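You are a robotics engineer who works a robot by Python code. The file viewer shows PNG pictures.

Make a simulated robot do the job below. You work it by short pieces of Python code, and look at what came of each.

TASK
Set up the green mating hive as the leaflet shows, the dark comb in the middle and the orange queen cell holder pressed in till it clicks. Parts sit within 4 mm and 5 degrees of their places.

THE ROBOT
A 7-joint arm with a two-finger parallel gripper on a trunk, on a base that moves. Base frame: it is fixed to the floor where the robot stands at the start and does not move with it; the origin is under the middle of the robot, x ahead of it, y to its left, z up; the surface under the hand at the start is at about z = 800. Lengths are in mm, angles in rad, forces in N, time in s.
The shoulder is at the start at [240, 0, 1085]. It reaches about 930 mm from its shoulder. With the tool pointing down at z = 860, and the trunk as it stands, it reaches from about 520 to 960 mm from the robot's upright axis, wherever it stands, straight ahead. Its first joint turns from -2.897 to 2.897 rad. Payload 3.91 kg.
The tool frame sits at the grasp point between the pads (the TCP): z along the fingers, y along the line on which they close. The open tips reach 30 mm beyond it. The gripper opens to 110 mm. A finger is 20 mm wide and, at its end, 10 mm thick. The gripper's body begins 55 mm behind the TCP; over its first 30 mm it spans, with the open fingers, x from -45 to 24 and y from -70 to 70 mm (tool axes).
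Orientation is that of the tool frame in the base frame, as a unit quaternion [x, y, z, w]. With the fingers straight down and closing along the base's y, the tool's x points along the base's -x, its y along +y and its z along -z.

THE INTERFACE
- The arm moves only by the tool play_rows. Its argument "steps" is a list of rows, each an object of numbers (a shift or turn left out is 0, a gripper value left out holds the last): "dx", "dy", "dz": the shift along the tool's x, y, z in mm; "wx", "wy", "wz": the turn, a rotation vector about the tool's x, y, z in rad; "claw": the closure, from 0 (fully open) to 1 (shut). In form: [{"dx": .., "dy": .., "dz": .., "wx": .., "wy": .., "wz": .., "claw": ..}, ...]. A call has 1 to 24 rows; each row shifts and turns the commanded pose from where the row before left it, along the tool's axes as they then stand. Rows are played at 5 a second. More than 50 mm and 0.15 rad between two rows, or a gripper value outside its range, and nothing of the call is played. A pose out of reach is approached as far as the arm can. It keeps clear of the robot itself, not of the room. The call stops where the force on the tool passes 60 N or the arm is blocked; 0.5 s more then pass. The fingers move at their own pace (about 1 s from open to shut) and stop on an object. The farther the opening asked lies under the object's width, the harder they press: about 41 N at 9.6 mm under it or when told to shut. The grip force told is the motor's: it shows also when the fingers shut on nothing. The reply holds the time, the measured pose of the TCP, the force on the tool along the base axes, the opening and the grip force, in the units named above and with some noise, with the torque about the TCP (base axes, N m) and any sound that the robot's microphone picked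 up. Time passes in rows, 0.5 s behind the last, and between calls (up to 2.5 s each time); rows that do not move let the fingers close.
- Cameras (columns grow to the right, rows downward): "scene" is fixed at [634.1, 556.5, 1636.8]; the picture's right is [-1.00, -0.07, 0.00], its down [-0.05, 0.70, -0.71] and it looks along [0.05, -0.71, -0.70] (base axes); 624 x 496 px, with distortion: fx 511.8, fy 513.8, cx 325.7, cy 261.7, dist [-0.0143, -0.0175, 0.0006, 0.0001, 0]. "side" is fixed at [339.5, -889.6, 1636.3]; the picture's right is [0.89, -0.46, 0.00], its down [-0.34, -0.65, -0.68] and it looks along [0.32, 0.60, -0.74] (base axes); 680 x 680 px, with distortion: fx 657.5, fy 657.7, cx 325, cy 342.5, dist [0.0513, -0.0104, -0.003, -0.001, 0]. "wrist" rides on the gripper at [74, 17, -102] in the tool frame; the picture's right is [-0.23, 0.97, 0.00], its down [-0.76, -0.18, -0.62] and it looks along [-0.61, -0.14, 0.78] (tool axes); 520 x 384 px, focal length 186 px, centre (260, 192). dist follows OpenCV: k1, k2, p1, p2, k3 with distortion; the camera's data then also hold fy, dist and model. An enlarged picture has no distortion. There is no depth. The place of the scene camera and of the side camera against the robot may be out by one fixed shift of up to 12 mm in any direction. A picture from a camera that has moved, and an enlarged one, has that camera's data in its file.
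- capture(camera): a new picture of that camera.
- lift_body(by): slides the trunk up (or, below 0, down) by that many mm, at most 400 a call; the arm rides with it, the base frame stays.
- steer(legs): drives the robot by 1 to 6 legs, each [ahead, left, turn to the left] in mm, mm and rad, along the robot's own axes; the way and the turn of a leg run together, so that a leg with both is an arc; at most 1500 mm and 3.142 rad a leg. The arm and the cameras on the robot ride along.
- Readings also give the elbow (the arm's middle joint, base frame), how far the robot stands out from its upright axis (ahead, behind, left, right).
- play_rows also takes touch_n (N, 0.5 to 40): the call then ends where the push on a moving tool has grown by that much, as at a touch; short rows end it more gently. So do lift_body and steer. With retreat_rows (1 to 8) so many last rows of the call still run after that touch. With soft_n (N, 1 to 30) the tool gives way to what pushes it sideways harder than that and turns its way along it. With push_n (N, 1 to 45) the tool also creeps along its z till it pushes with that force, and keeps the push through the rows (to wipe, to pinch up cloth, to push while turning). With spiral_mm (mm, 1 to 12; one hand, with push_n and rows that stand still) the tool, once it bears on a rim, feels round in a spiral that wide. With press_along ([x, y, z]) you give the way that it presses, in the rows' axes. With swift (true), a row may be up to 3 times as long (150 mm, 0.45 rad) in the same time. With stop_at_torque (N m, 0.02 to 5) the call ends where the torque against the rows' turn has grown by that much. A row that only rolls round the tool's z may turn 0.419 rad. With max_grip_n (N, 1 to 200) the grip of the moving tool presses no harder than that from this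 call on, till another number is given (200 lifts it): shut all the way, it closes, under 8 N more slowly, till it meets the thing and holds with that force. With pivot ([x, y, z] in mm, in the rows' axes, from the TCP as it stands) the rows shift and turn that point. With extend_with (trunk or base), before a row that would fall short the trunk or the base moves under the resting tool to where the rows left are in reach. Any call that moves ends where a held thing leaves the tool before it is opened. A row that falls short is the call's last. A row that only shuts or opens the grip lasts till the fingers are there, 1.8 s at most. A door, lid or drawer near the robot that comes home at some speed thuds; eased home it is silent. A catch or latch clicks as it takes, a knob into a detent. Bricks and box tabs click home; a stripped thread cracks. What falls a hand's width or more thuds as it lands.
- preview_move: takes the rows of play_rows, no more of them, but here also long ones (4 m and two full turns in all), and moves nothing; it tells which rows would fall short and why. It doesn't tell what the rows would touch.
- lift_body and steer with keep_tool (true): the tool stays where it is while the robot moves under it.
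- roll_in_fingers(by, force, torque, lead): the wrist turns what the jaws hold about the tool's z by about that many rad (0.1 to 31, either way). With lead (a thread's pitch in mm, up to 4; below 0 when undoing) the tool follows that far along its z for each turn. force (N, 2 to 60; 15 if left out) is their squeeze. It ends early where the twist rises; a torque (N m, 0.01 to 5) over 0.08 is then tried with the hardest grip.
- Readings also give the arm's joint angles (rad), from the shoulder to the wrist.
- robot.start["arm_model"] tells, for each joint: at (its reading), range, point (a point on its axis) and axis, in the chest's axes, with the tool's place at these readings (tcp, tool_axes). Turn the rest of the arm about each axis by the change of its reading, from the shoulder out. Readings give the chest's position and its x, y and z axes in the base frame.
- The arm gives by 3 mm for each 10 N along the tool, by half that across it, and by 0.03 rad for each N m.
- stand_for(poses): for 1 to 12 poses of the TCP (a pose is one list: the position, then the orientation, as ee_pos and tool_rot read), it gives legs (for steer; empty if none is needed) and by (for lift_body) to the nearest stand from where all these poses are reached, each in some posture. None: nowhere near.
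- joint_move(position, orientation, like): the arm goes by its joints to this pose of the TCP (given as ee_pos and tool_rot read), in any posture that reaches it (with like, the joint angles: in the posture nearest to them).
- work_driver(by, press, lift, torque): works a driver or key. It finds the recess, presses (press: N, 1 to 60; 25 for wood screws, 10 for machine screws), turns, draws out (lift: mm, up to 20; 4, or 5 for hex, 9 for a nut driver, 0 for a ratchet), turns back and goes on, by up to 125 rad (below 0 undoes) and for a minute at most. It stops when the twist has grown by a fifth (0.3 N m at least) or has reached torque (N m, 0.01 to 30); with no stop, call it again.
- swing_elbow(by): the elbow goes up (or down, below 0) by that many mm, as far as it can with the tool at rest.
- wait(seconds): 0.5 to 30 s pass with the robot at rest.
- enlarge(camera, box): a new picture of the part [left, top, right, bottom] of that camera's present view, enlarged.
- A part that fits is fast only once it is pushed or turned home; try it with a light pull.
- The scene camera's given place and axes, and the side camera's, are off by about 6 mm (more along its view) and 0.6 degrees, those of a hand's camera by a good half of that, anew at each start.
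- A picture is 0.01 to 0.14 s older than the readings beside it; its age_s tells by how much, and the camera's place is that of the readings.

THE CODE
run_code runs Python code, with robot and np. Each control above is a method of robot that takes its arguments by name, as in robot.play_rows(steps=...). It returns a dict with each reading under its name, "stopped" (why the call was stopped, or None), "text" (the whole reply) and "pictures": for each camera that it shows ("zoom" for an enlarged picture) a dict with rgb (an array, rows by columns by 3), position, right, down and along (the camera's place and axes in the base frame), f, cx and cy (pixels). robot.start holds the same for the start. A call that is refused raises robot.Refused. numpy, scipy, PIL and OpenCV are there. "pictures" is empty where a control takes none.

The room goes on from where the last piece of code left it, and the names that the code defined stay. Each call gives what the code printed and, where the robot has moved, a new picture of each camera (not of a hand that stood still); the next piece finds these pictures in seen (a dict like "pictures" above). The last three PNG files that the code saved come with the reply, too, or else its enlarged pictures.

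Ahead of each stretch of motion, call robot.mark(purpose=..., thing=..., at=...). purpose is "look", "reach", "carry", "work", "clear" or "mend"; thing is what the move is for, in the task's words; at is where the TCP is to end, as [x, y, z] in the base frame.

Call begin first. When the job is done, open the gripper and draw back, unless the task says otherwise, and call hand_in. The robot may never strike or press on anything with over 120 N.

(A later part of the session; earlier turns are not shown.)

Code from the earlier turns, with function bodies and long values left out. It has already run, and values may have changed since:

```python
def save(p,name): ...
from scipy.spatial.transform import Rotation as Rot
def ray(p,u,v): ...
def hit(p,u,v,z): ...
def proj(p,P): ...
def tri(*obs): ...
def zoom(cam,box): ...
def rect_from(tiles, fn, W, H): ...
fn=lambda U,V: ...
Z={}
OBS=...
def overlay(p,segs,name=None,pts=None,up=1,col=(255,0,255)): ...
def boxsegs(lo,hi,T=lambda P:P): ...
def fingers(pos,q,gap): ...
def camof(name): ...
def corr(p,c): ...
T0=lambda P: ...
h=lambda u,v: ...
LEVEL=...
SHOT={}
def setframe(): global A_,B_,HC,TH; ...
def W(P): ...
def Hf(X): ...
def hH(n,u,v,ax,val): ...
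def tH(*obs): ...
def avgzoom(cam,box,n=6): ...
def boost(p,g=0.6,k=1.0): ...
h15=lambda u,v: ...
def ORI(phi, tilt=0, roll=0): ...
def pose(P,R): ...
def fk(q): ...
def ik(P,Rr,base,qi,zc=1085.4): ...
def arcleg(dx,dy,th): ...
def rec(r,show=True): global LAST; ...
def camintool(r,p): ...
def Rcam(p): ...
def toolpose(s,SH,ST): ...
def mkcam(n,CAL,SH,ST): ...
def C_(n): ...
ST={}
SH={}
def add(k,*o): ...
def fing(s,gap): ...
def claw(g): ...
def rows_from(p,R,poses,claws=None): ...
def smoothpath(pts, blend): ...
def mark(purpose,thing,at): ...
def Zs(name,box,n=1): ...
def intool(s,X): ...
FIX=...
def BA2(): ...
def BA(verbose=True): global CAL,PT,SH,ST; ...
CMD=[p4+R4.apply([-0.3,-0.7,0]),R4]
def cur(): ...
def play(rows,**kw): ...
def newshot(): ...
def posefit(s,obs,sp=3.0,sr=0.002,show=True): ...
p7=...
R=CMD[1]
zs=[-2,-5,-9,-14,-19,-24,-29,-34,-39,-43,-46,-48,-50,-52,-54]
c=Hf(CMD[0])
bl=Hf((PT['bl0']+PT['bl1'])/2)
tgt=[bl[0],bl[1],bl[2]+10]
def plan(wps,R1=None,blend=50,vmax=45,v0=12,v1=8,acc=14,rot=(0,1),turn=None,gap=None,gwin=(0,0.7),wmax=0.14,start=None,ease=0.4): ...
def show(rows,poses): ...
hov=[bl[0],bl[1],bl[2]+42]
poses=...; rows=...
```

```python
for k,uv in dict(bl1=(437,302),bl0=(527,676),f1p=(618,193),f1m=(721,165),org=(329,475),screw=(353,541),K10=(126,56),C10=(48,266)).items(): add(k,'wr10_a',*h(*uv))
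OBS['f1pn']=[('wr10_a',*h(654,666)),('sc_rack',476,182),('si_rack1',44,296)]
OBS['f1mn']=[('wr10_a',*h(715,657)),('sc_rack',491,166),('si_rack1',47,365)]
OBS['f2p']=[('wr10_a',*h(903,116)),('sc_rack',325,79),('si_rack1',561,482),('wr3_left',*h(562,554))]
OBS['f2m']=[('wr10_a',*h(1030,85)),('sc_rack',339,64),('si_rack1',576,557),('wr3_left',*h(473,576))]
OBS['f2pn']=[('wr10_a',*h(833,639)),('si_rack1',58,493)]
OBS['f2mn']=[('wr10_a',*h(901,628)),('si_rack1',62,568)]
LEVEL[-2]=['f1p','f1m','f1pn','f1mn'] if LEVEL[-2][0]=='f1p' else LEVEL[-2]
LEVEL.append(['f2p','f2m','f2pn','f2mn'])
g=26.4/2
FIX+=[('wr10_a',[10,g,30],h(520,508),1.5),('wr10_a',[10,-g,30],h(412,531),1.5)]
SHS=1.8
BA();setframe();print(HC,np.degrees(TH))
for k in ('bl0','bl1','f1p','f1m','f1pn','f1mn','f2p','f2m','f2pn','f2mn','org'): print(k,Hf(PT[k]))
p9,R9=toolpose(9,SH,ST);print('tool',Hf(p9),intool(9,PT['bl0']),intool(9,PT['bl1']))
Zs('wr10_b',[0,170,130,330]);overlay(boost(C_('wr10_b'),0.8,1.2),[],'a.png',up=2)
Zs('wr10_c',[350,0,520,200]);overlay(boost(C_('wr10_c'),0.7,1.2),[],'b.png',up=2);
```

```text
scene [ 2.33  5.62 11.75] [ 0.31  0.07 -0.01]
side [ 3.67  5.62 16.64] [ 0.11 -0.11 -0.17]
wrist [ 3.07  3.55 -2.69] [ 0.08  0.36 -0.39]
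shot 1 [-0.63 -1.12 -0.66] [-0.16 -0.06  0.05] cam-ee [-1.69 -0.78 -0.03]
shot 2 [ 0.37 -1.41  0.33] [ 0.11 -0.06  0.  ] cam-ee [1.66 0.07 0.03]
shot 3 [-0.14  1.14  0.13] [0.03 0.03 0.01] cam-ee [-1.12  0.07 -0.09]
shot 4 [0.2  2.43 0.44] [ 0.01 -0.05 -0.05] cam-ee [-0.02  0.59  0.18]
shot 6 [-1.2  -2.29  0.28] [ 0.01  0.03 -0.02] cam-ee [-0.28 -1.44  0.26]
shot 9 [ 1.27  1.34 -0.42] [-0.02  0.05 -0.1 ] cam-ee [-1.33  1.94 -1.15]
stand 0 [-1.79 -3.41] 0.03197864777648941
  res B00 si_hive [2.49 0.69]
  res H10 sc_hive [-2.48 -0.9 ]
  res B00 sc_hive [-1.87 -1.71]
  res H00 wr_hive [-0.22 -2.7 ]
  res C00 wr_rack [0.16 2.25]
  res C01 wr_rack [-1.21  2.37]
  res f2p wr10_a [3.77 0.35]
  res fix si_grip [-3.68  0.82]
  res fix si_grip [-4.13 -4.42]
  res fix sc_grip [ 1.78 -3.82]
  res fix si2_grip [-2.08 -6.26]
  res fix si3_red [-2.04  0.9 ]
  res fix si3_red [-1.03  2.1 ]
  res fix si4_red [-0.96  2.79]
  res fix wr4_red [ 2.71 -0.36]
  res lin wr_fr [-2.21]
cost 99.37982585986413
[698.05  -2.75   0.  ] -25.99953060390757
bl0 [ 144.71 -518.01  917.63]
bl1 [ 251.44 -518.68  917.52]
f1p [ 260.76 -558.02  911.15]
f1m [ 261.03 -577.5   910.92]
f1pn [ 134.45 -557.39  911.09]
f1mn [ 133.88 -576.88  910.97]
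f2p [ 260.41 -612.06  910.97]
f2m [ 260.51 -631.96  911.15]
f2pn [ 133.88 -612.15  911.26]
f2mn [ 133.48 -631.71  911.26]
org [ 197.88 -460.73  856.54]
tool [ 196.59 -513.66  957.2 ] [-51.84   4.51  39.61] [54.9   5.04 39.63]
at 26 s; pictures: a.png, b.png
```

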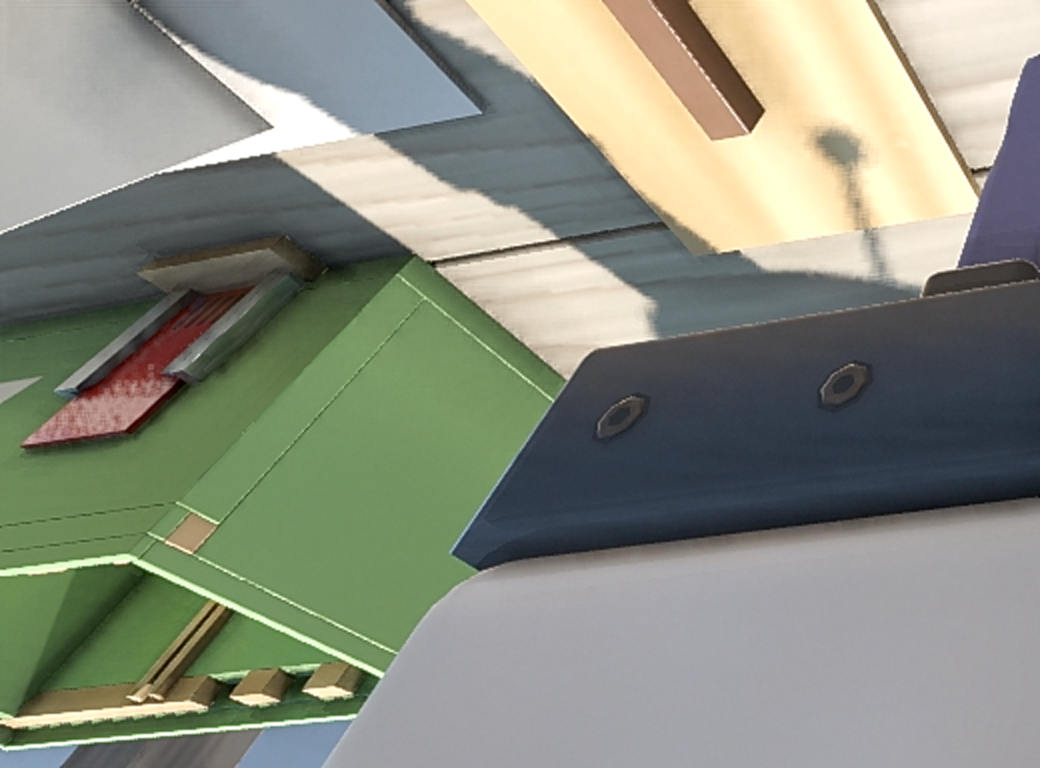

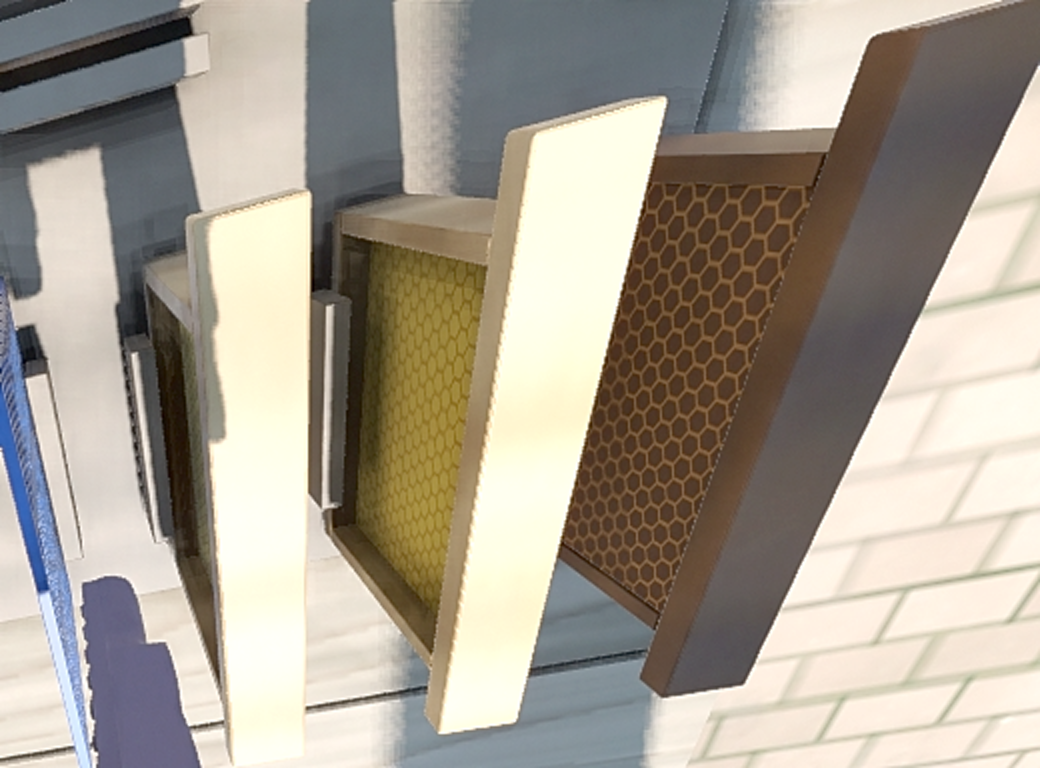

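```python
CMD[0]=p9.copy();CMD[1]=R9
ctr=(PT['bl0']+PT['bl1'])/2;e=Hf(PT['bl1'])-Hf(PT['bl0']);phi=np.degrees(np.arctan2(e[1],e[0]));print(phi)
T=Hf(ctr)+[0,0,10]
rows,poses=plan([T+[0,0,16],T],ORI(360+phi),blend=8,v0=8,v1=4,acc=6,rot=(0,0.6))
r=play(rows+[dict(claw=1.0),{},{}],max_grip_n=25);s=newshot()
Zs('wr11_a',[170,0,370,230]);overlay(C_('wr11_a'),[],'a.png',pts=np.array(list(PT.values())),up=2);
```

```text
-0.3588109594451175
t 29.5 H [ 199.65 -518.28  926.7 ] phi 359.40 lean(a,b) deg [-0.34 -0.08] F(abz) [0.25 2.46 0.5 ] gap 1.8 grip 25.8 stopped None
  cmd [ 198.08 -518.34  927.57]
shot 10 cam-derived [ 197.21 -517.57  926.57] ee [ 199.65 -518.28  926.7 ] cmd [ 198.08 -518.34  927.57] rot vs cmd (deg) [ 0.02 -0.25 -0.04]
at 30 s; pictures: scene, wrist, side, a.png
```

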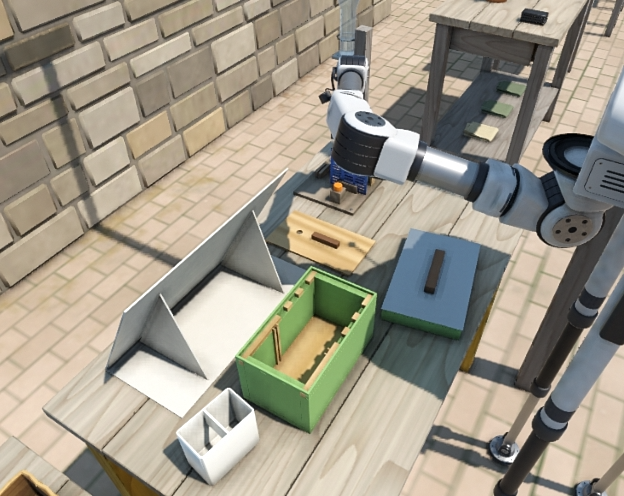

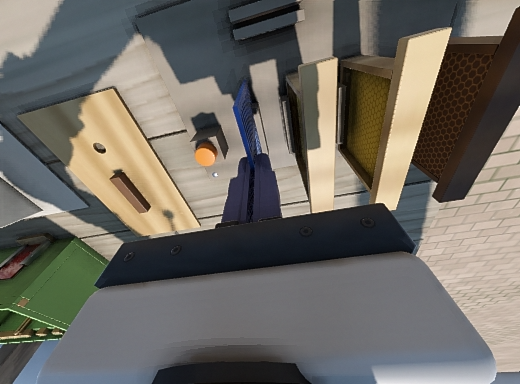

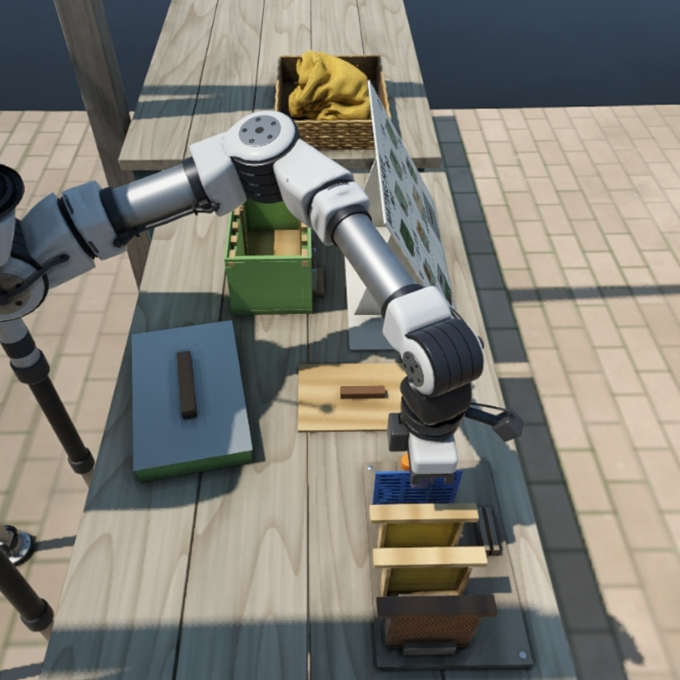

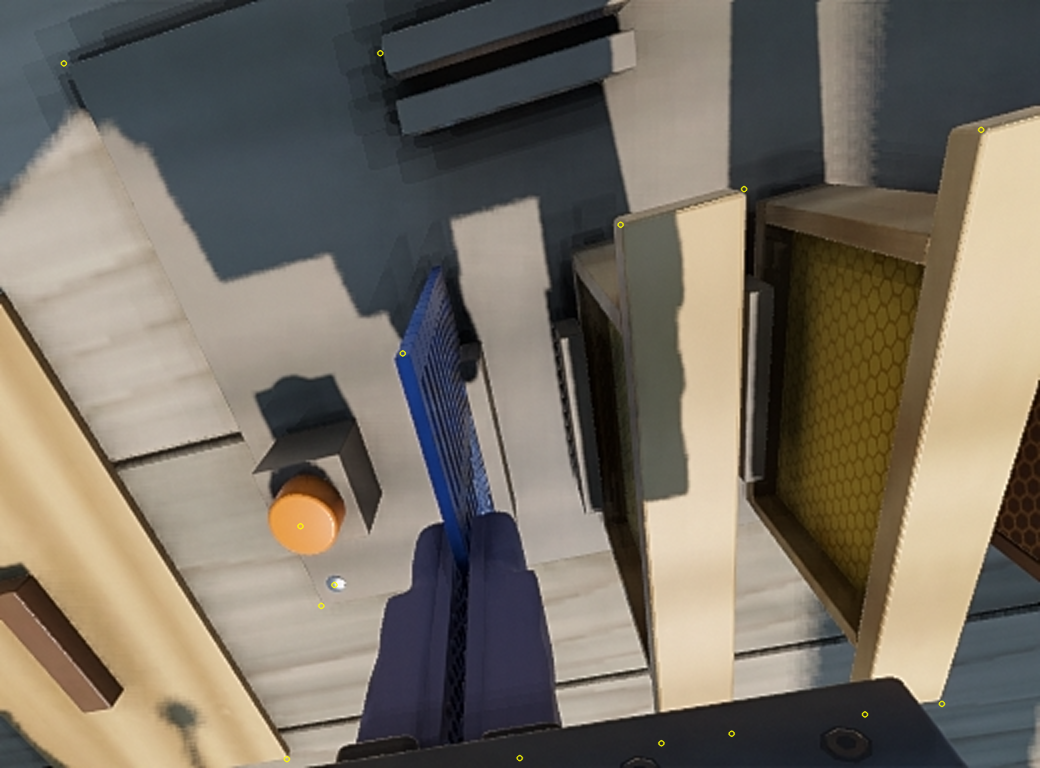

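```python
p10,R10=posefit(10,[('wr11_a',k,h(*uv)) for k,uv in dict(f1p=(625,228),f1m=(745,192),org=(303,523),screw=(336,584),K10=(69,62),f2p=(980,134)).items()])
EX={k:intool(10,PT[k]) for k in('bl0','bl1')};EXdown=R10.inv().apply([0,0,-1]);print(EX,EXdown)
CMD[0]=p10.copy();c=Hf(p10)
rows,poses=plan([[c[0],c[1],1010],[15,-290,1066],[0,30.3,1066],[0,30.3,1046]],ORI(360),blend=[45,90,18],v0=8,v1=5,acc=11,rot=(0.15,0.8))
show(rows,poses)
mark('carry','blue queen excluder',[0,30.3,931])
r=play(rows);s=newshot()
Zs('wr12_a',[140,0,380,230]);overlay(C_('wr12_a'),[],'a.png',pts=np.array(list(PT.values())),up=2)
Zs('si12_a',[215,130,328,243]);overlay(C_('si12_a'),[],'b.png',up=1.5)
Zs('sc12_a',[240,270,360,366]);overlay(C_('sc12_a'),[],'c.png',up=2);
```

```text
fit tool [ 198.85 -517.48  928.14] drot [0.04 0.06 0.12] res [-0.6 -0.6  0.5 -0.   0.1  0.7 -0.1 -0.5 -0.   0.7  0.1  0.1]
{'bl0': array([-54.16,   0.82,  10.38]), 'bl1': array([52.57,  0.97, 10.75])} [-0.  0.  1.]
20 rows; max turn 0.001 every row is in reach
[[199, -517, 941, 360], [199, -517, 965, 360], [194, -511, 997, 360], [171, -483, 1018, 360], [144, -450, 1027, 360], [117, -416, 1035, 360], [90, -383, 1043, 360], [63, -349, 1051, 360], [40, -312, 1058, 360], [23, -272, 1063, 360], [14, -230, 1066, 360], [10, -186, 1066, 360], [8, -142, 1066, 360], [6, -98, 1066, 360], [4, -59, 1066, 360], [3, -26, 1066, 360], [1, 1, 1066, 360], [0, 21, 1065, 360], [0, 30, 1054, 360], [0, 30, 1046, 360]]
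t 33.9 H [   2.34   26.35 1044.5 ] phi 359.98 lean(a,b) deg [0.17 0.27] F(abz) [-0.09  0.4   0.2 ] gap 1.8 grip 25.2 stopped None
  cmd [  -0.    30.3 1046. ]
shot 11 cam-derived [   0.23   25.16 1044.74] ee [   2.34   26.35 1044.5 ] cmd [  -0.    30.3 1046. ] rot vs cmd (deg) [-0.32  0.3   0.02]
at 34 s; pictures: scene, wrist, side, a.png, b.png, c.png
```

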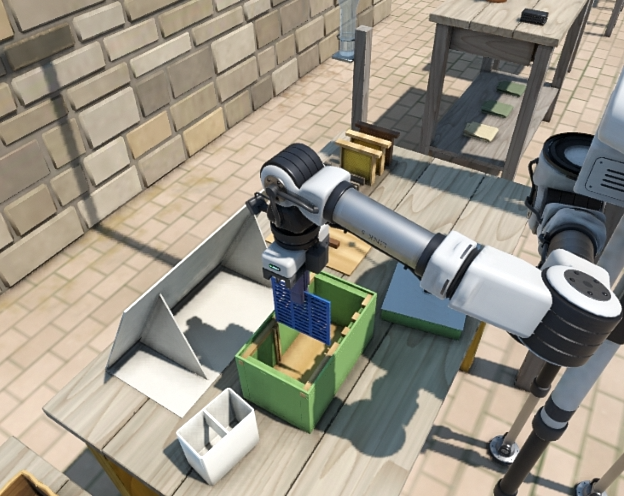

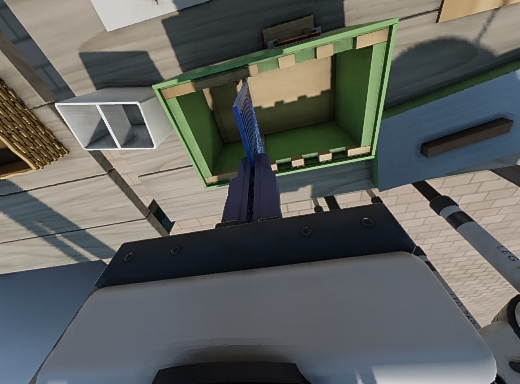

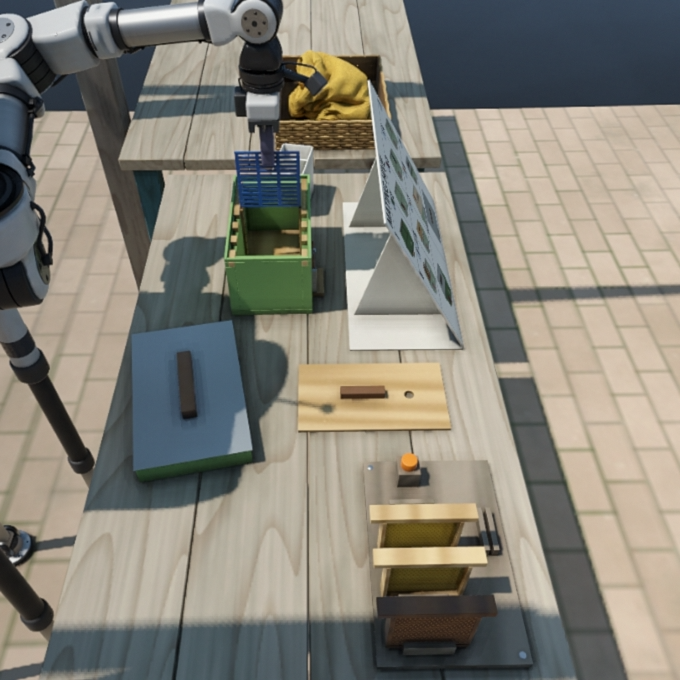

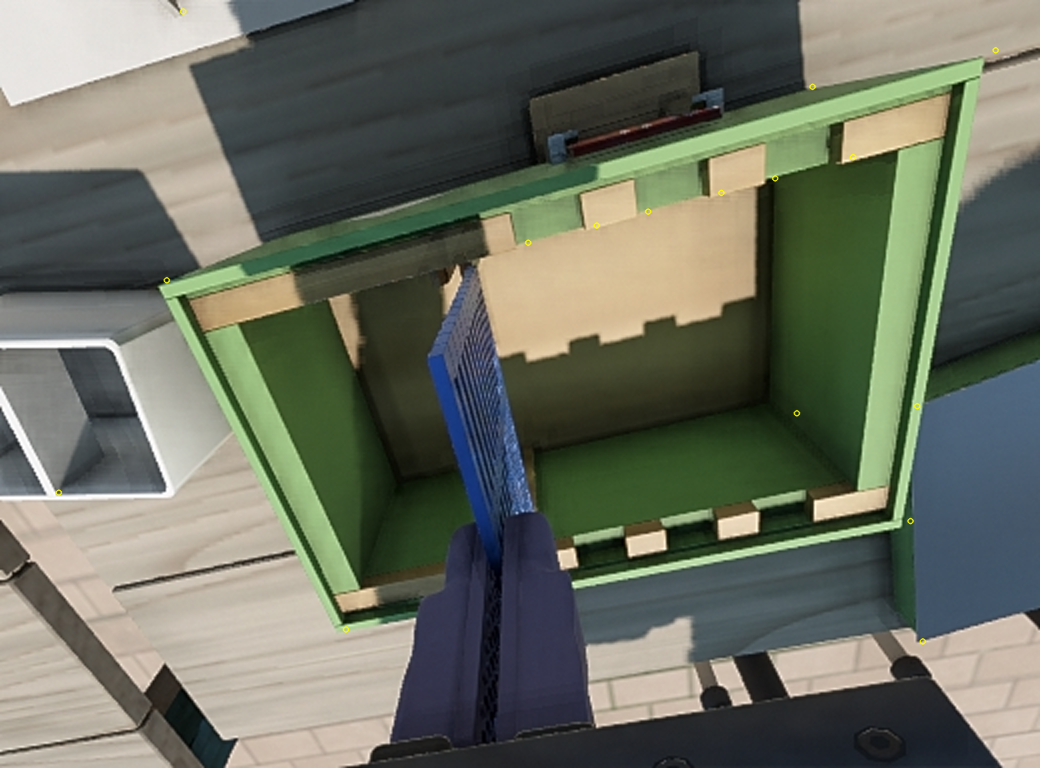

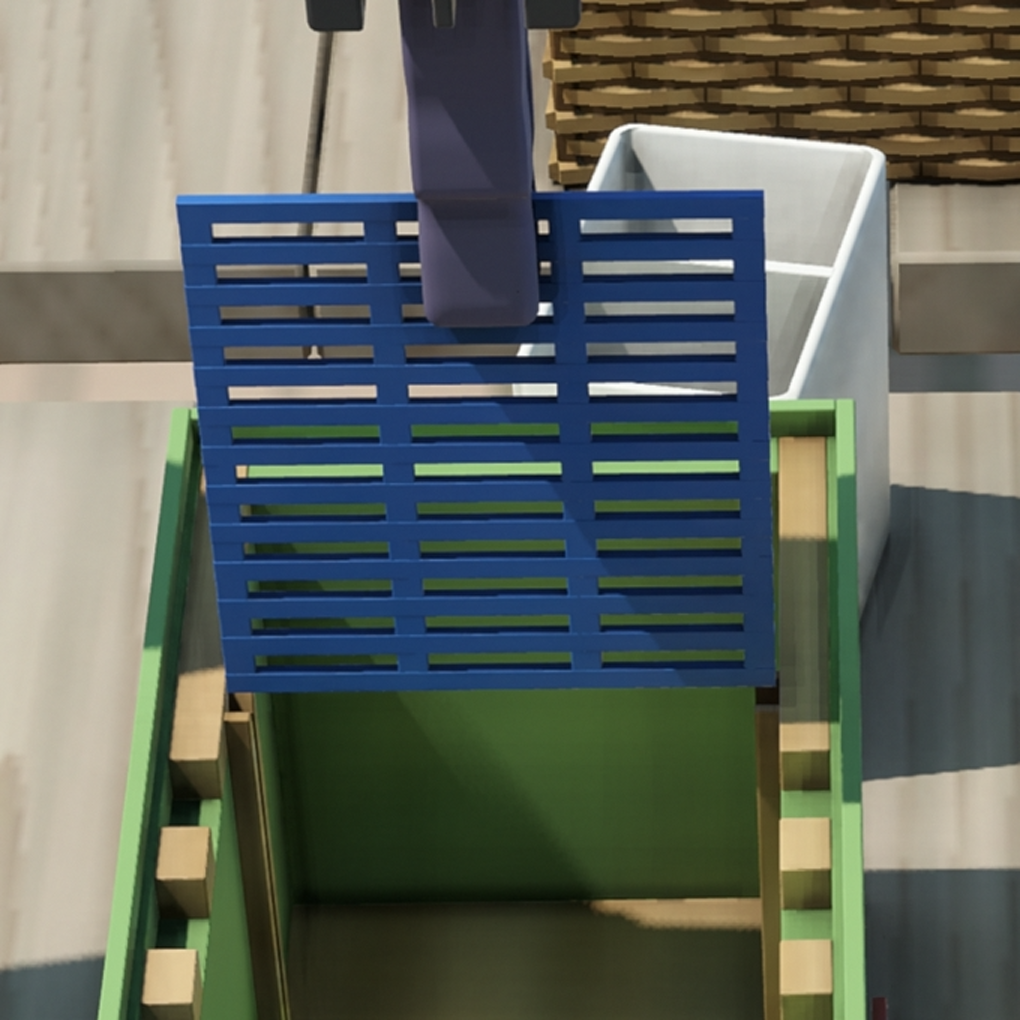

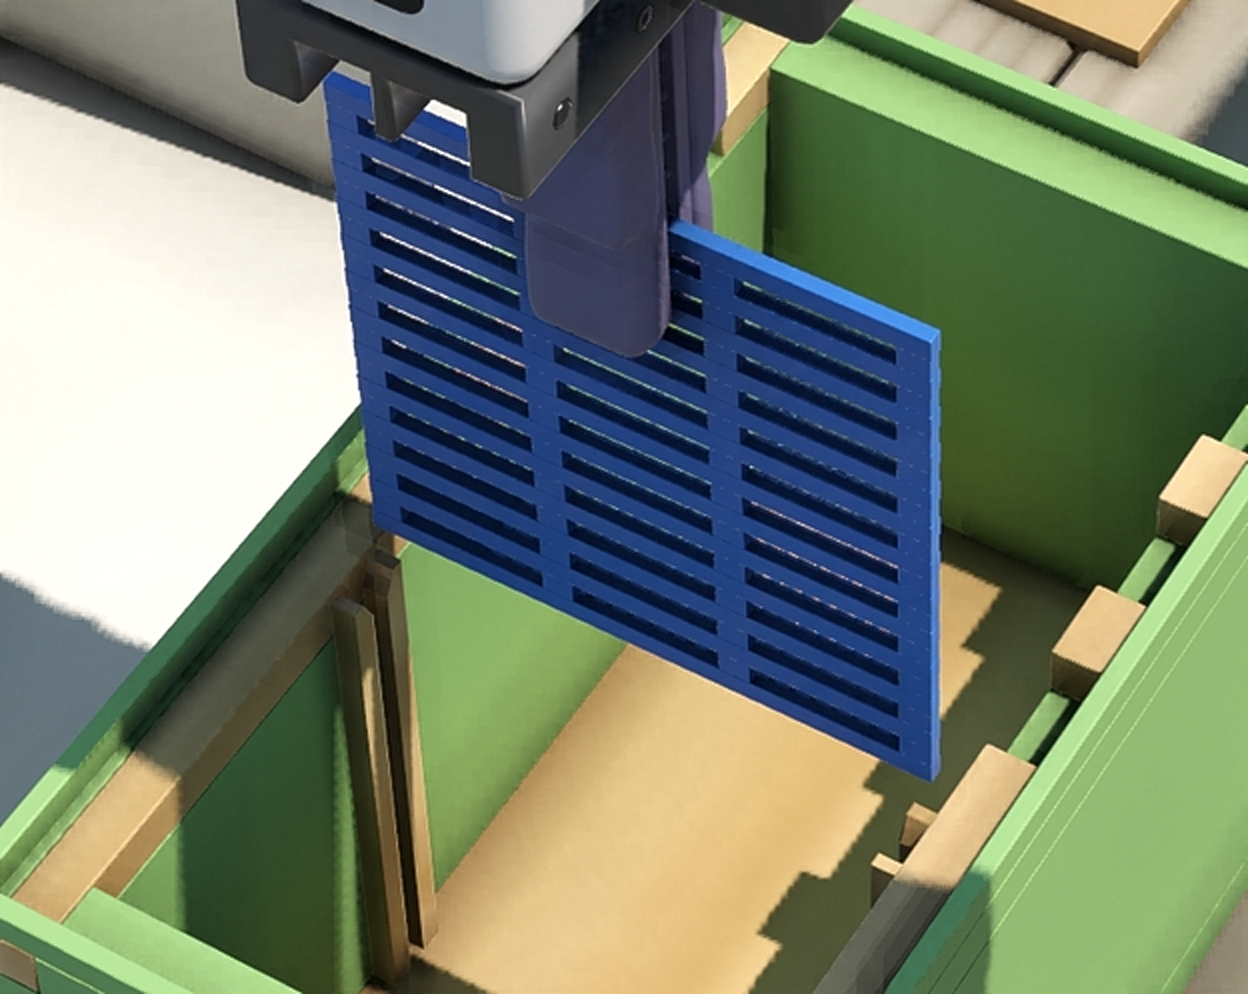

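```python
for k,uv in dict(H10=(983,57),H11=(160,287),H00=(901,528),H01=(336,630),k0=(843,162),k1a=(766,183),k1b=(711,196),k2a=(637,217),k2b=(585,229),k3=(515,246)).items(): add(k,'wr12_a',*h(*uv))
OBS['n0']=[('wr12_a',*h(812,498)),('si_in',122,491)]
OBS['n1a']=[('wr12_a',*h(758,510)),('si_in',129,437),('sc12_a',*h(1205,435))]
OBS['n1b']=[('wr12_a',*h(717,518)),('si_in',132,406),('sc12_a',*h(1158,497))]
OBS['n2a']=[('wr12_a',*h(665,530)),('si_in',137,353),('sc12_a',*h(1100,586))]
OBS['n2b']=[('wr12_a',*h(626,538)),('si_in',140,324),('sc12_a',*h(1051,654))]
OBS['n3']=[('wr12_a',*h(576,547)),('si_in',143,279),('sc12_a',*h(988,743))]
LEVEL.append(['k0','n0','n1a','n1b','n2a','n2b','n3'])
BA();setframe();print(HC,np.degrees(TH))
for k in ('H00','H10','H01','H11','k0','k1a','k1b','k2a','k2b','k3','n0','n1a','n1b','n2a','n2b','n3'): print(k,Hf(PT[k]))
p11,R11=toolpose(11,SH,ST);print('tool',Hf(p11),'z axis',R11.apply([0,0,1])@np.array([A_,B_]).T*57.3,'phi',np.degrees(np.arctan2(R11.apply([1,0,0])@B_,R11.apply([1,0,0])@A_)))
print('near bottom(-b face)',tH(('si12_a',*h15(228,692)),('sc12_a',*h(939,775))))
print('far bottom(-b face)',tH(('si12_a',*h15(776,686)),('sc12_a',*h(381,519))))
print('near top(+b face)',tH(('si12_a',*h15(177,197)),('sc12_a',*h(932,338))),'far top',tH(('si12_a',*h15(763,190)),('sc12_a',*h(323,77))))
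for k in EX: print('from tool',Hf(p11+R11.apply(EX[k]*[1,0,1])),Hf(p11+R11.apply(EX[k]*[1,0,1]+108.8*EXdown)))
print('far strips',[hH('sc12_a',*h(*uv),'a',55) for uv in[(332,604),(343,594),(368,562),(379,552)]])
print('near strips',tH(('sc12_a',*h(914,802)),('si_in',167,254)),tH(('sc12_a',*h(904,813)),('si_in',167,249)),tH(('sc12_a',*h(880,853)),('si_in',169,232)),tH(('sc12_a',*h(871,863)),('si_in',169,226)))
print('wrist strips',[hH('wr6_a',*h(*uv),'z',918.7) for uv in[(797,142),(813,138),(866,124),(881,122)]])
```

```text
scene [ 1.25  7.04 10.72] [0.35 0.11 0.  ]
side [ 3.4   5.46 16.34] [ 0.12 -0.1  -0.16]
wrist [ 3.11  3.59 -2.74] [ 0.07  0.35 -0.4 ]
shot 1 [-0.57 -0.85 -0.72] [-0.17 -0.05  0.04] cam-ee [-1.69 -0.78 -0.03]
shot 2 [ 0.43 -0.86  0.44] [ 0.14 -0.06 -0.  ] cam-ee [1.66 0.07 0.03]
shot 3 [-0.09  1.37  0.13] [ 0.04  0.03 -0.  ] cam-ee [-1.12  0.07 -0.09]
shot 4 [0.25 2.66 0.41] [ 0.   -0.05 -0.05] cam-ee [-0.02  0.59  0.18]
shot 6 [-0.91 -1.38  0.29] [ 0.01  0.05 -0.01] cam-ee [-0.28 -1.44  0.26]
shot 9 [ 1.33  1.61 -0.42] [-0.02  0.05 -0.12] cam-ee [-1.33  1.94 -1.15]
shot 11 [-0.55 -2.3  -0.04] [0.04 0.02 0.04] cam-ee [-1.85 -1.45 -0.34]
stand 0 [-1.63 -2.49] 0.015100988397319992
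  res B00 si_hive [2.25 0.66]
  res H10 sc_hive [-2.33 -1.1 ]
  res B00 sc_hive [-1.65 -1.67]
  res H00 wr_hive [-0.19 -2.93]
  res C00 wr_rack [0.1 2.3]
  res C01 wr_rack [-1.25  2.4 ]
  res f2p wr10_a [3.81 0.36]
  res n2a si_in [-0.74  2.28]
  res fix si_grip [-3.62  0.85]
  res fix si_grip [-4.4  -4.75]
  res fix sc_grip [ 2.62 -4.61]
  res fix si2_grip [-0.77 -2.09]
  res fix si2_grip [-2.25 -6.77]
  res fix si3_red [-2.07  0.81]
  res fix si3_red [-1.11  2.  ]
  res fix si4_red [-1.    2.76]
  res fix wr4_red [ 2.74 -0.41]
  res lin wr_fr [-2.51]
cost 126.61561686653982
[698.36  -1.75   0.  ] -26.03449484444467
H00 [ -69.89 -119.99  928.31]
H10 [  69.89 -119.74  928.01]
H01 [-69.97 119.64 928.17]
H11 [ 69.97 120.09 928.22]
k0 [ 54.35 -88.4  921.4 ]
k1a [ 54.26 -66.19 921.85]
k1b [ 54.24 -50.6  921.46]
k2a [ 54.3  -28.58 921.78]
k2b [ 54.29 -12.85 921.43]
k3 [ 54.58   8.69 921.47]
n0 [-55.4  -88.05 921.19]
n1a [-55.16 -66.05 921.68]
n1b [-55.1  -50.62 921.31]
n2a [-55.37 -28.28 921.78]
n2b [-55.36 -12.6  921.29]
n3 [-55.5    8.59 921.4 ]
tool [   1.52   23.93 1045.04] z axis [-0.16 -0.39] phi 0.09989083389064789
near bottom(-b face) (array([-53.44,  22.08, 927.28]), array([0.09, 0.09]))
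far bottom(-b face) (array([ 53.86,  22.63, 926.43]), array([0.07, 0.07]))
near top(+b face) (array([ -52.54,   23.77, 1035.07]), array([0.14, 0.14])) far top (array([  54.55,   24.34, 1034.66]), array([0.33, 0.33]))
from tool [ -52.67   23.76 1034.82] [-53.24  22.76 926.02]
from tool [  54.06   23.94 1034.14] [ 53.49  22.94 925.35]
far strips [array([ 55.  ,  36.68, 918.32]), array([ 55.  ,  33.52, 917.52]), array([ 55.  ,  25.98, 917.91]), array([ 55.  ,  22.76, 917.1 ])]
near strips (array([-49.83,  23.56, 919.24]), array([0.03, 0.03])) (array([-49.76,  26.2 , 919.21]), array([0.28, 0.28])) (array([-49.95,  34.82, 919.  ]), array([0., 0.])) (array([-49.94,  37.41, 919.35]), array([0.14, 0.14]))
wrist strips [array([ 49.54,  24.31, 918.7 ]), array([ 49.5 ,  26.97, 918.7 ]), array([ 49.26,  35.64, 918.7 ]), array([ 49.5 ,  38.09, 918.7 ])]
at 34 s; pictures: none, as the robot has not moved
```

```python
CMD[0]=p11.copy();CMD[1]=R11;c=Hf(p11)
def lean(da,db): # rotation that moves the hand's top toward +a / +b by so many degrees
    return Rot.from_rotvec(np.radians(da)*B_-np.radians(db)*A_)
R=lean(-0.35,-0.1)*R11
T=c+[-0.6-0.72,7.1-0.2,0]
rows=rows_from(*cur(),[(W(c+(T-c)*0.6+[0,0,-0.7]),R),(W(T+[0,0,-2.5]),R)]+[(W(T+[0,0,-z]),R) for z in(5,8,12,17,25,40,55,70,85,100,108,112,114,116,118,120)])
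r=play(rows,touch_n=5);s=newshot()
Zs('wr13_a',[110,0,420,230]);overlay(C_('wr13_a'),[],'a.png',up=2)
Zs('si13_a',[215,160,328,273]);overlay(C_('si13_a'),[],'b.png',up=1.5);
```

```text
t 40.4 H [  0.96  34.36 930.  ] phi 0.02 lean(a,b) deg [-0.14  0.09] F(abz) [-0.8   0.95  0.3 ] gap 1.8 grip 25.0 stopped stopped in row 18: the force on the tool changed by as much as was asked; the commanded pose now lies on the row's line, as far along as the tool got
clock: 40.4
ee_pos: [714.3, 28.7, 930.0]
tool_rot: [0.974, -0.225, 0.001, 0.001]
ft_force: [-0.3, 1.2, 0.3]
torque: [0.03, 0.05, -0.01]
finger_gap: 1.8
finger_force: 25.0
joint angles: [-1.808, 1.691, 1.536, 1.904, 1.447, 1.559, -0.112]
elbow: [390.1, 188.3, 1132.5]
joints allow a turn about the tool's z of: [2.967, -2.793]
trunk travel left (down, up): [-603.0, 79.0]
robot x, y, heading: [62.1, -36.5, -0.468]
stands out: [653.0, 340.0, 430.0, 340.0]
chest position: [184.9, -103.7, 1088.3]
chest axes: [[0.8925, -0.451, 0.0001], [0.451, 0.8925, 0.0], [-0.0001, 0.0, 1.0]]
stopped in row 18: the force on the tool changed by as much as was asked; the commanded pose now lies on the row's line, as far along as the tool got
  cmd [  0.96  34.36 930.  ]
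shot 12 cam-derived [ -0.26  33.97 929.09] ee [  0.96  34.36 930.  ] cmd [  0.96  34.36 930.  ] rot vs cmd (deg) [ 0.04 -0.24  0.11]
at 40 s; pictures: scene, wrist, side, a.png, b.png
```

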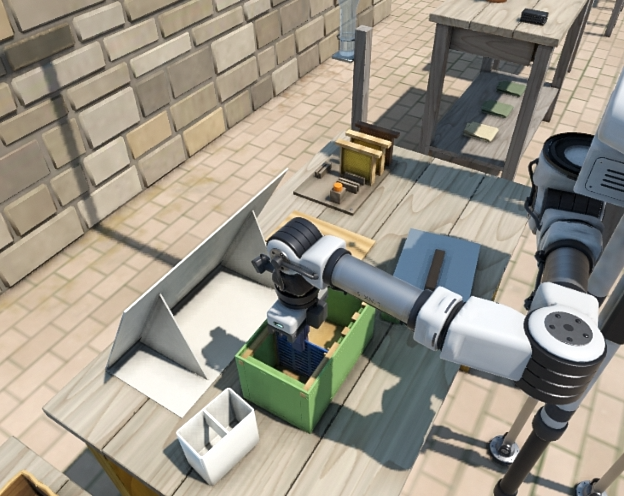

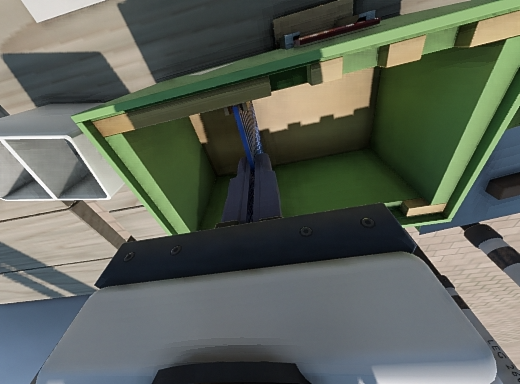

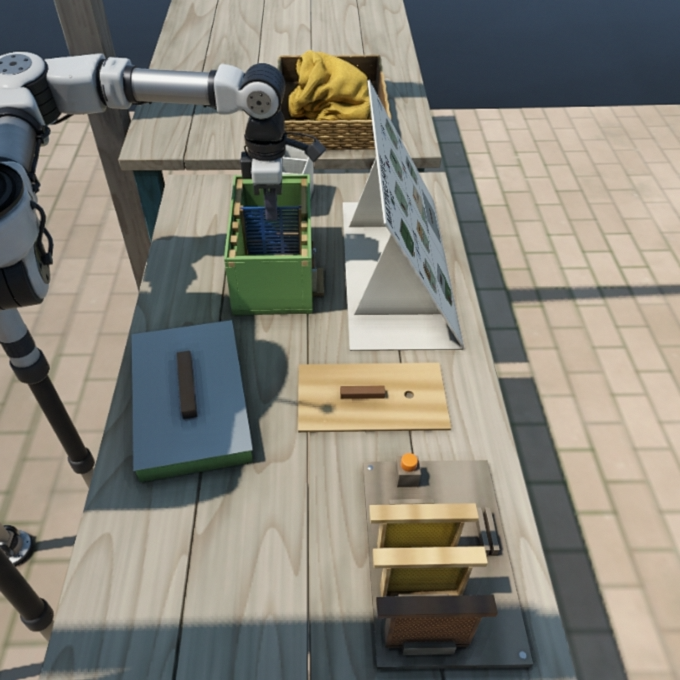

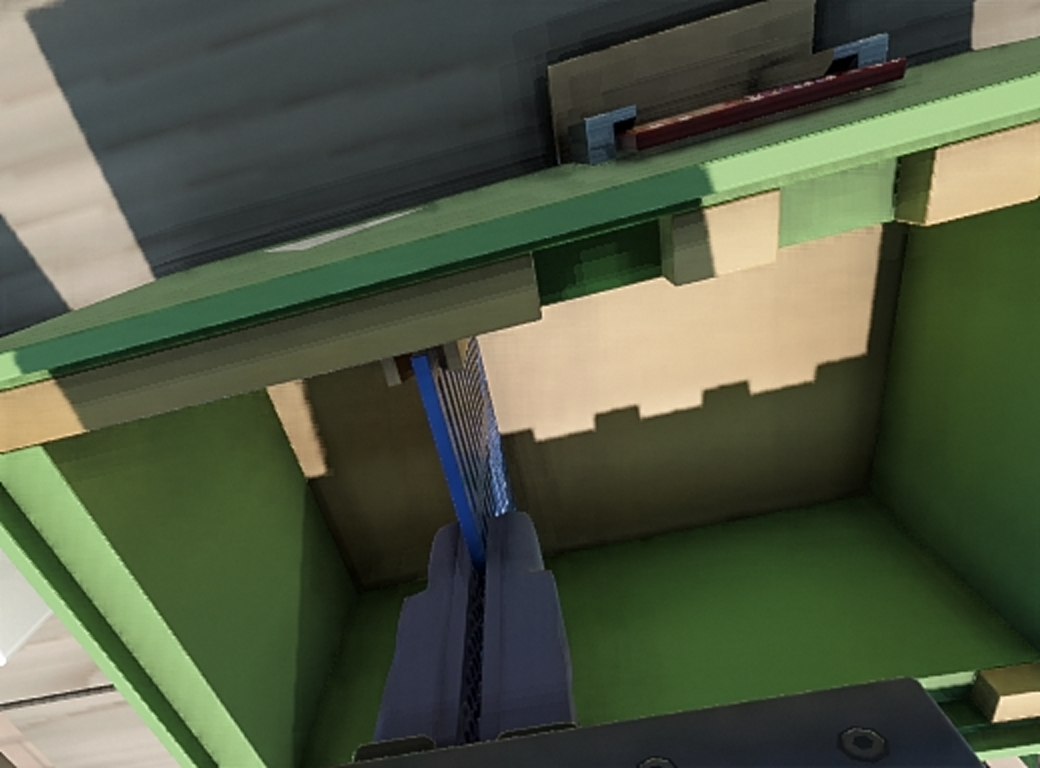

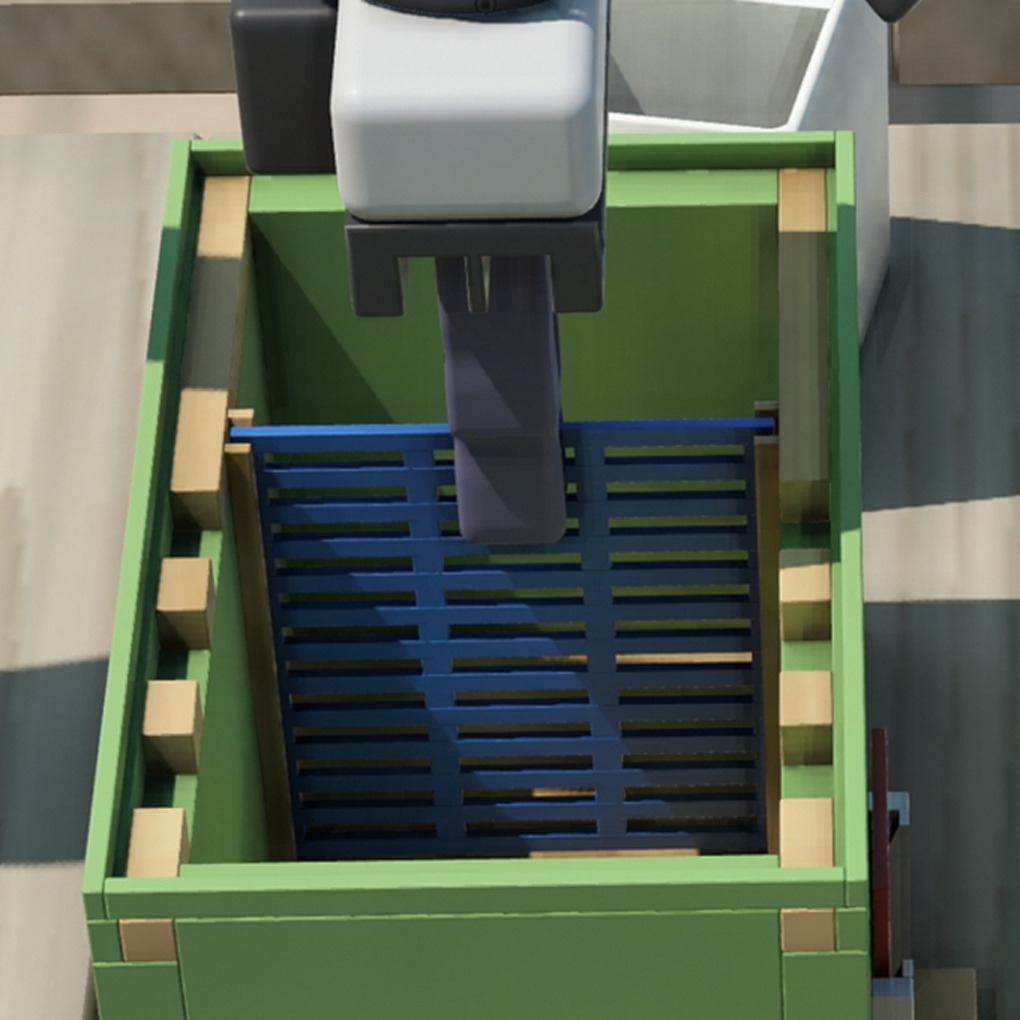

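```python
CMD[0]=W(T+[0,0,-115.5]);CMD[1]=R;c=Hf(CMD[0])
fb=Hf((PT['fb0']+PT['fb1'])/2);e=Hf(PT['fb1'])-Hf(PT['fb0']);phif=np.degrees(np.arctan2(e[1],e[0]));print(fb,phif)
mark('clear','blue queen excluder',[c[0],c[1],975])
r=play([dict(claw=claw(26))])
rows,poses=plan([[c[0],c[1],990],[fb[0],fb[1],990],[fb[0],fb[1],fb[2]+38]],ORI(360+phif),blend=[28,35],v0=10,v1=6,acc=12,rot=(0.2,0.85))
show(rows,poses)
mark('reach','white feeder',[fb[0],fb[1],fb[2]+10])
r=play(rows);s=newshot()
Zs('wr14_a',[130,40,400,240]);overlay(C_('wr14_a'),fing(s,r['finger_gap']),'a.png',pts=np.array(list(PT.values())),up=2)
Zs('wr14_b',[330,0,520,220]);overlay(C_('wr14_b'),[],'b.png',pts=np.array(list(PT.values())),up=2);
```

```text
[ 37.19 217.69 900.96] -11.329109273331238
t 41.1 H [  0.96  34.36 930.  ] phi 0.02 lean(a,b) deg [-0.14  0.09] F(abz) [-0.45  0.23  0.4 ] gap 26.1 grip 0.0 stopped None
  cmd [  0.2   30.83 929.54]
10 rows; max turn 0.055 every row is in reach
[[0, 31, 945, 0], [0, 32, 971, 0], [6, 60, 990, 359], [14, 102, 990, 356], [23, 144, 990, 353], [30, 179, 990, 350], [35, 207, 983, 349], [37, 217, 964, 349], [37, 218, 948, 349], [37, 218, 939, 349]]
t 43.5 H [ 38.69 220.73 938.  ] phi 348.58 lean(a,b) deg [ 0.03 -0.23] F(abz) [ 0.    0.22 -0.6 ] gap 26.1 grip 0.1 stopped None
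  cmd [ 37.19 217.69 938.96]
shot 13 cam-derived [ 36.62 220.01 939.14] ee [ 38.69 220.73 938.  ] cmd [ 37.19 217.69 938.96] rot vs cmd (deg) [ 0.17 -0.17  0.09]
at 44 s; pictures: scene, wrist, side, a.png, b.png
```

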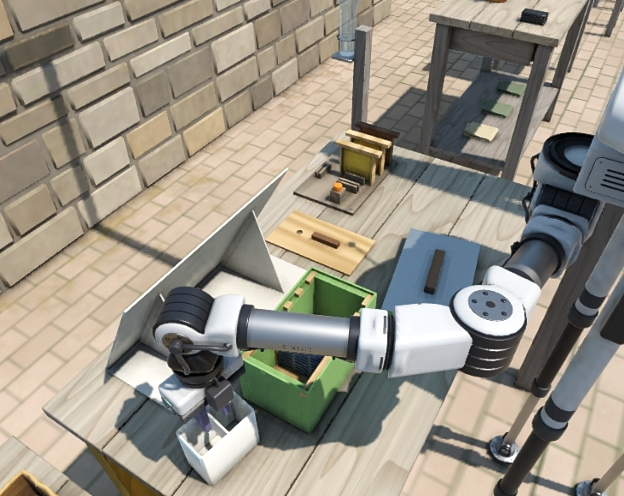

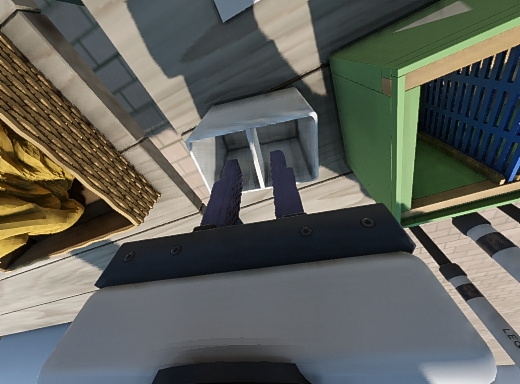

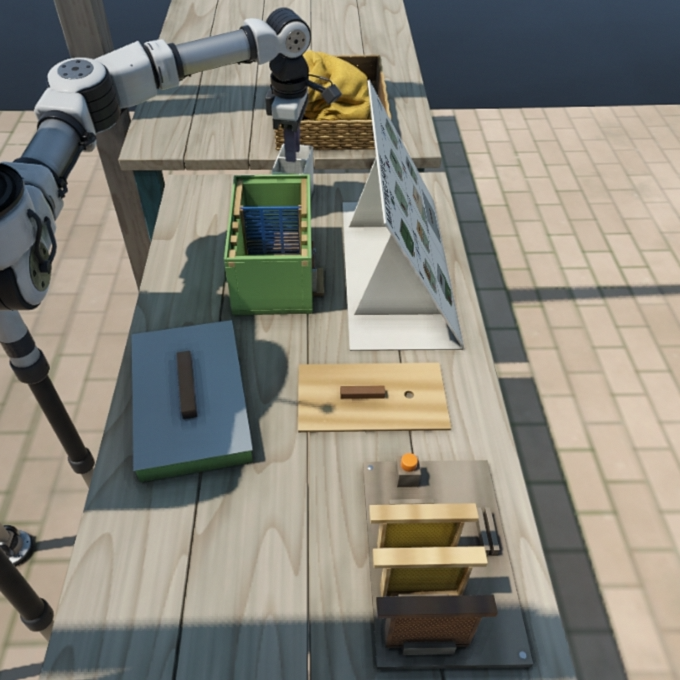

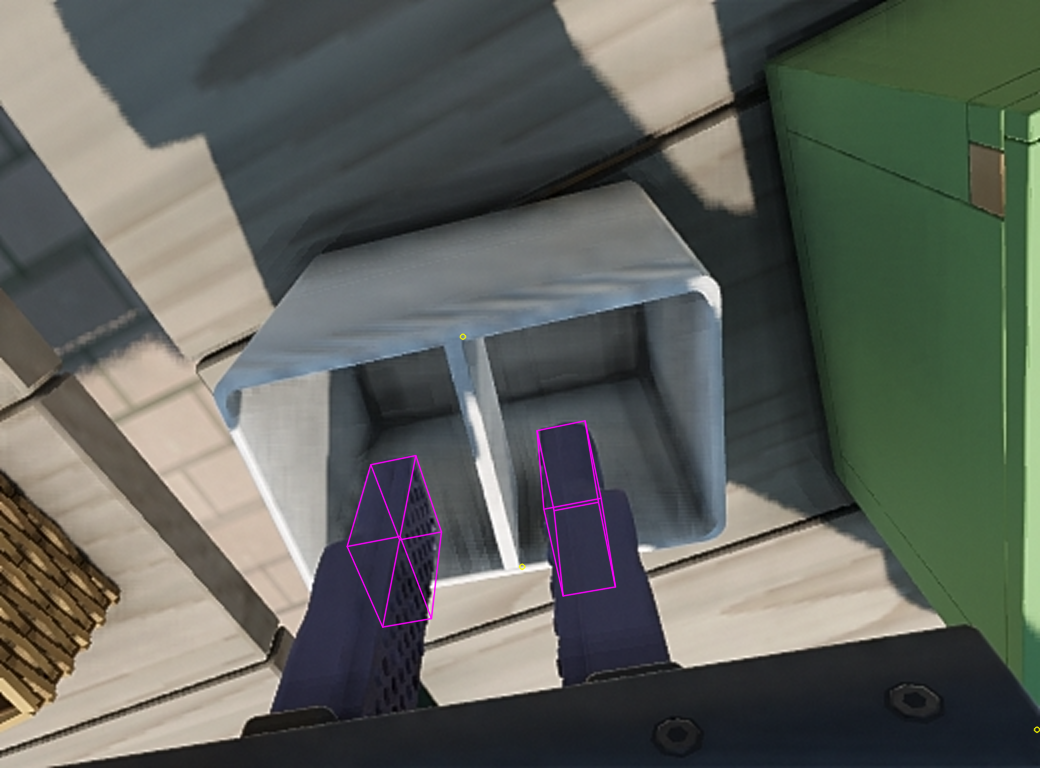

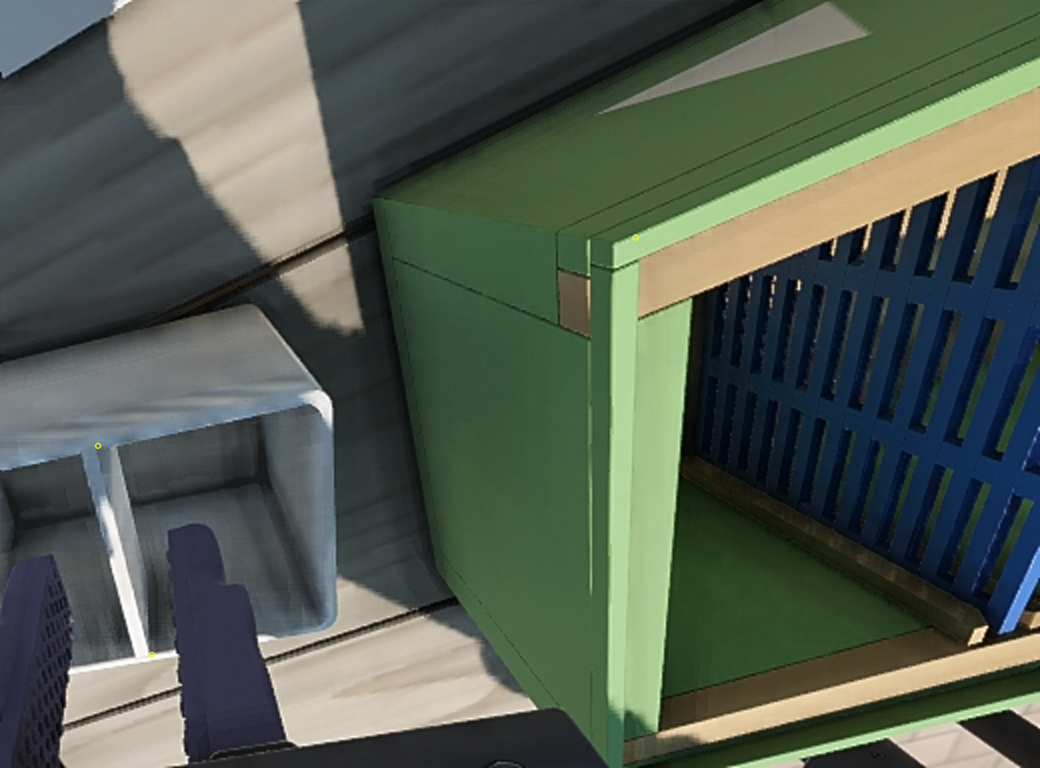

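```python
zt=np.mean([PT['B00'][2],PT['B10'][2]])
p13,R13=posefit(13,[('wr14_b','H11',h(612,244)),('wr14_b',W([70,120,zt]),h(373,198)),('wr14_b',W([-70,120,zt]),h(441,575)),('wr14_a','fb0',h(511,569)),('wr14_a','fb1',h(454,342))])
def toolhit(n,uv,z):
    s=SHOT[n];return intool(s,W(hH(n,*uv,'z',z)))
for nm,uvs in dict(far_in=[(243,391),(444,346),(690,291)],far_out=[(240,378),(690,277)],mend=[(722,310),(725,520)],near_out=[(450,585),(700,542)],near_in=[(450,578),(645,546)],pend=[(222,410),(310,585)],bar=[(444,346),(462,341),(503,569),(519,566)]).items():
    print(nm,[toolhit('wr14_a',h(*uv),900.9) for uv in uvs])
print('bottom',[toolhit('wr14_a',h(*uv),zt) for uv in [(325,253),(625,182)]])
Zs('wr14_c',[175,95,330,210]);overlay(boost(C_('wr14_c'),1.2,1.15),[],'a.png',up=2);
```

```text
fit tool [ 37.59 216.86 939.25] drot [-0.   -0.17 -0.08] res [ 0.8  0.6 -0.1  0.5 -1.5 -2.5  0.9 -0.  -1.3 -0.4]
far_in [array([ 28.24, -46.38,  38.71]), array([28.27, -2.22, 38.44]), array([28.28, 47.1 , 38.15])]
far_out [array([ 31.03, -45.73,  38.72]), array([30.89, 47.26, 38.15])]
mend [array([23.28, 53.01, 38.09]), array([-26.87,  52.11,  37.95])]
near_out [array([-31.91, -17.35,  38.36]), array([-32.08,  45.95,  37.98])]
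near_in [array([-29.71, -16.75,  38.36]), array([-30.39,  32.71,  38.06])]
pend [array([ 25.24, -52.7 ,  38.74]), array([-24.16, -52.56,  38.6 ])]
bar [array([28.27, -2.22, 38.44]), array([28.46,  1.6 , 38.42]), array([-29.8 ,  -2.92,  38.28]), array([-29.75,   1.21,  38.25])]
bottom [array([ 31.34, -47.21, 139.15]), array([ 30.41,  48.44, 138.57])]
at 44 s; pictures: a.png
```

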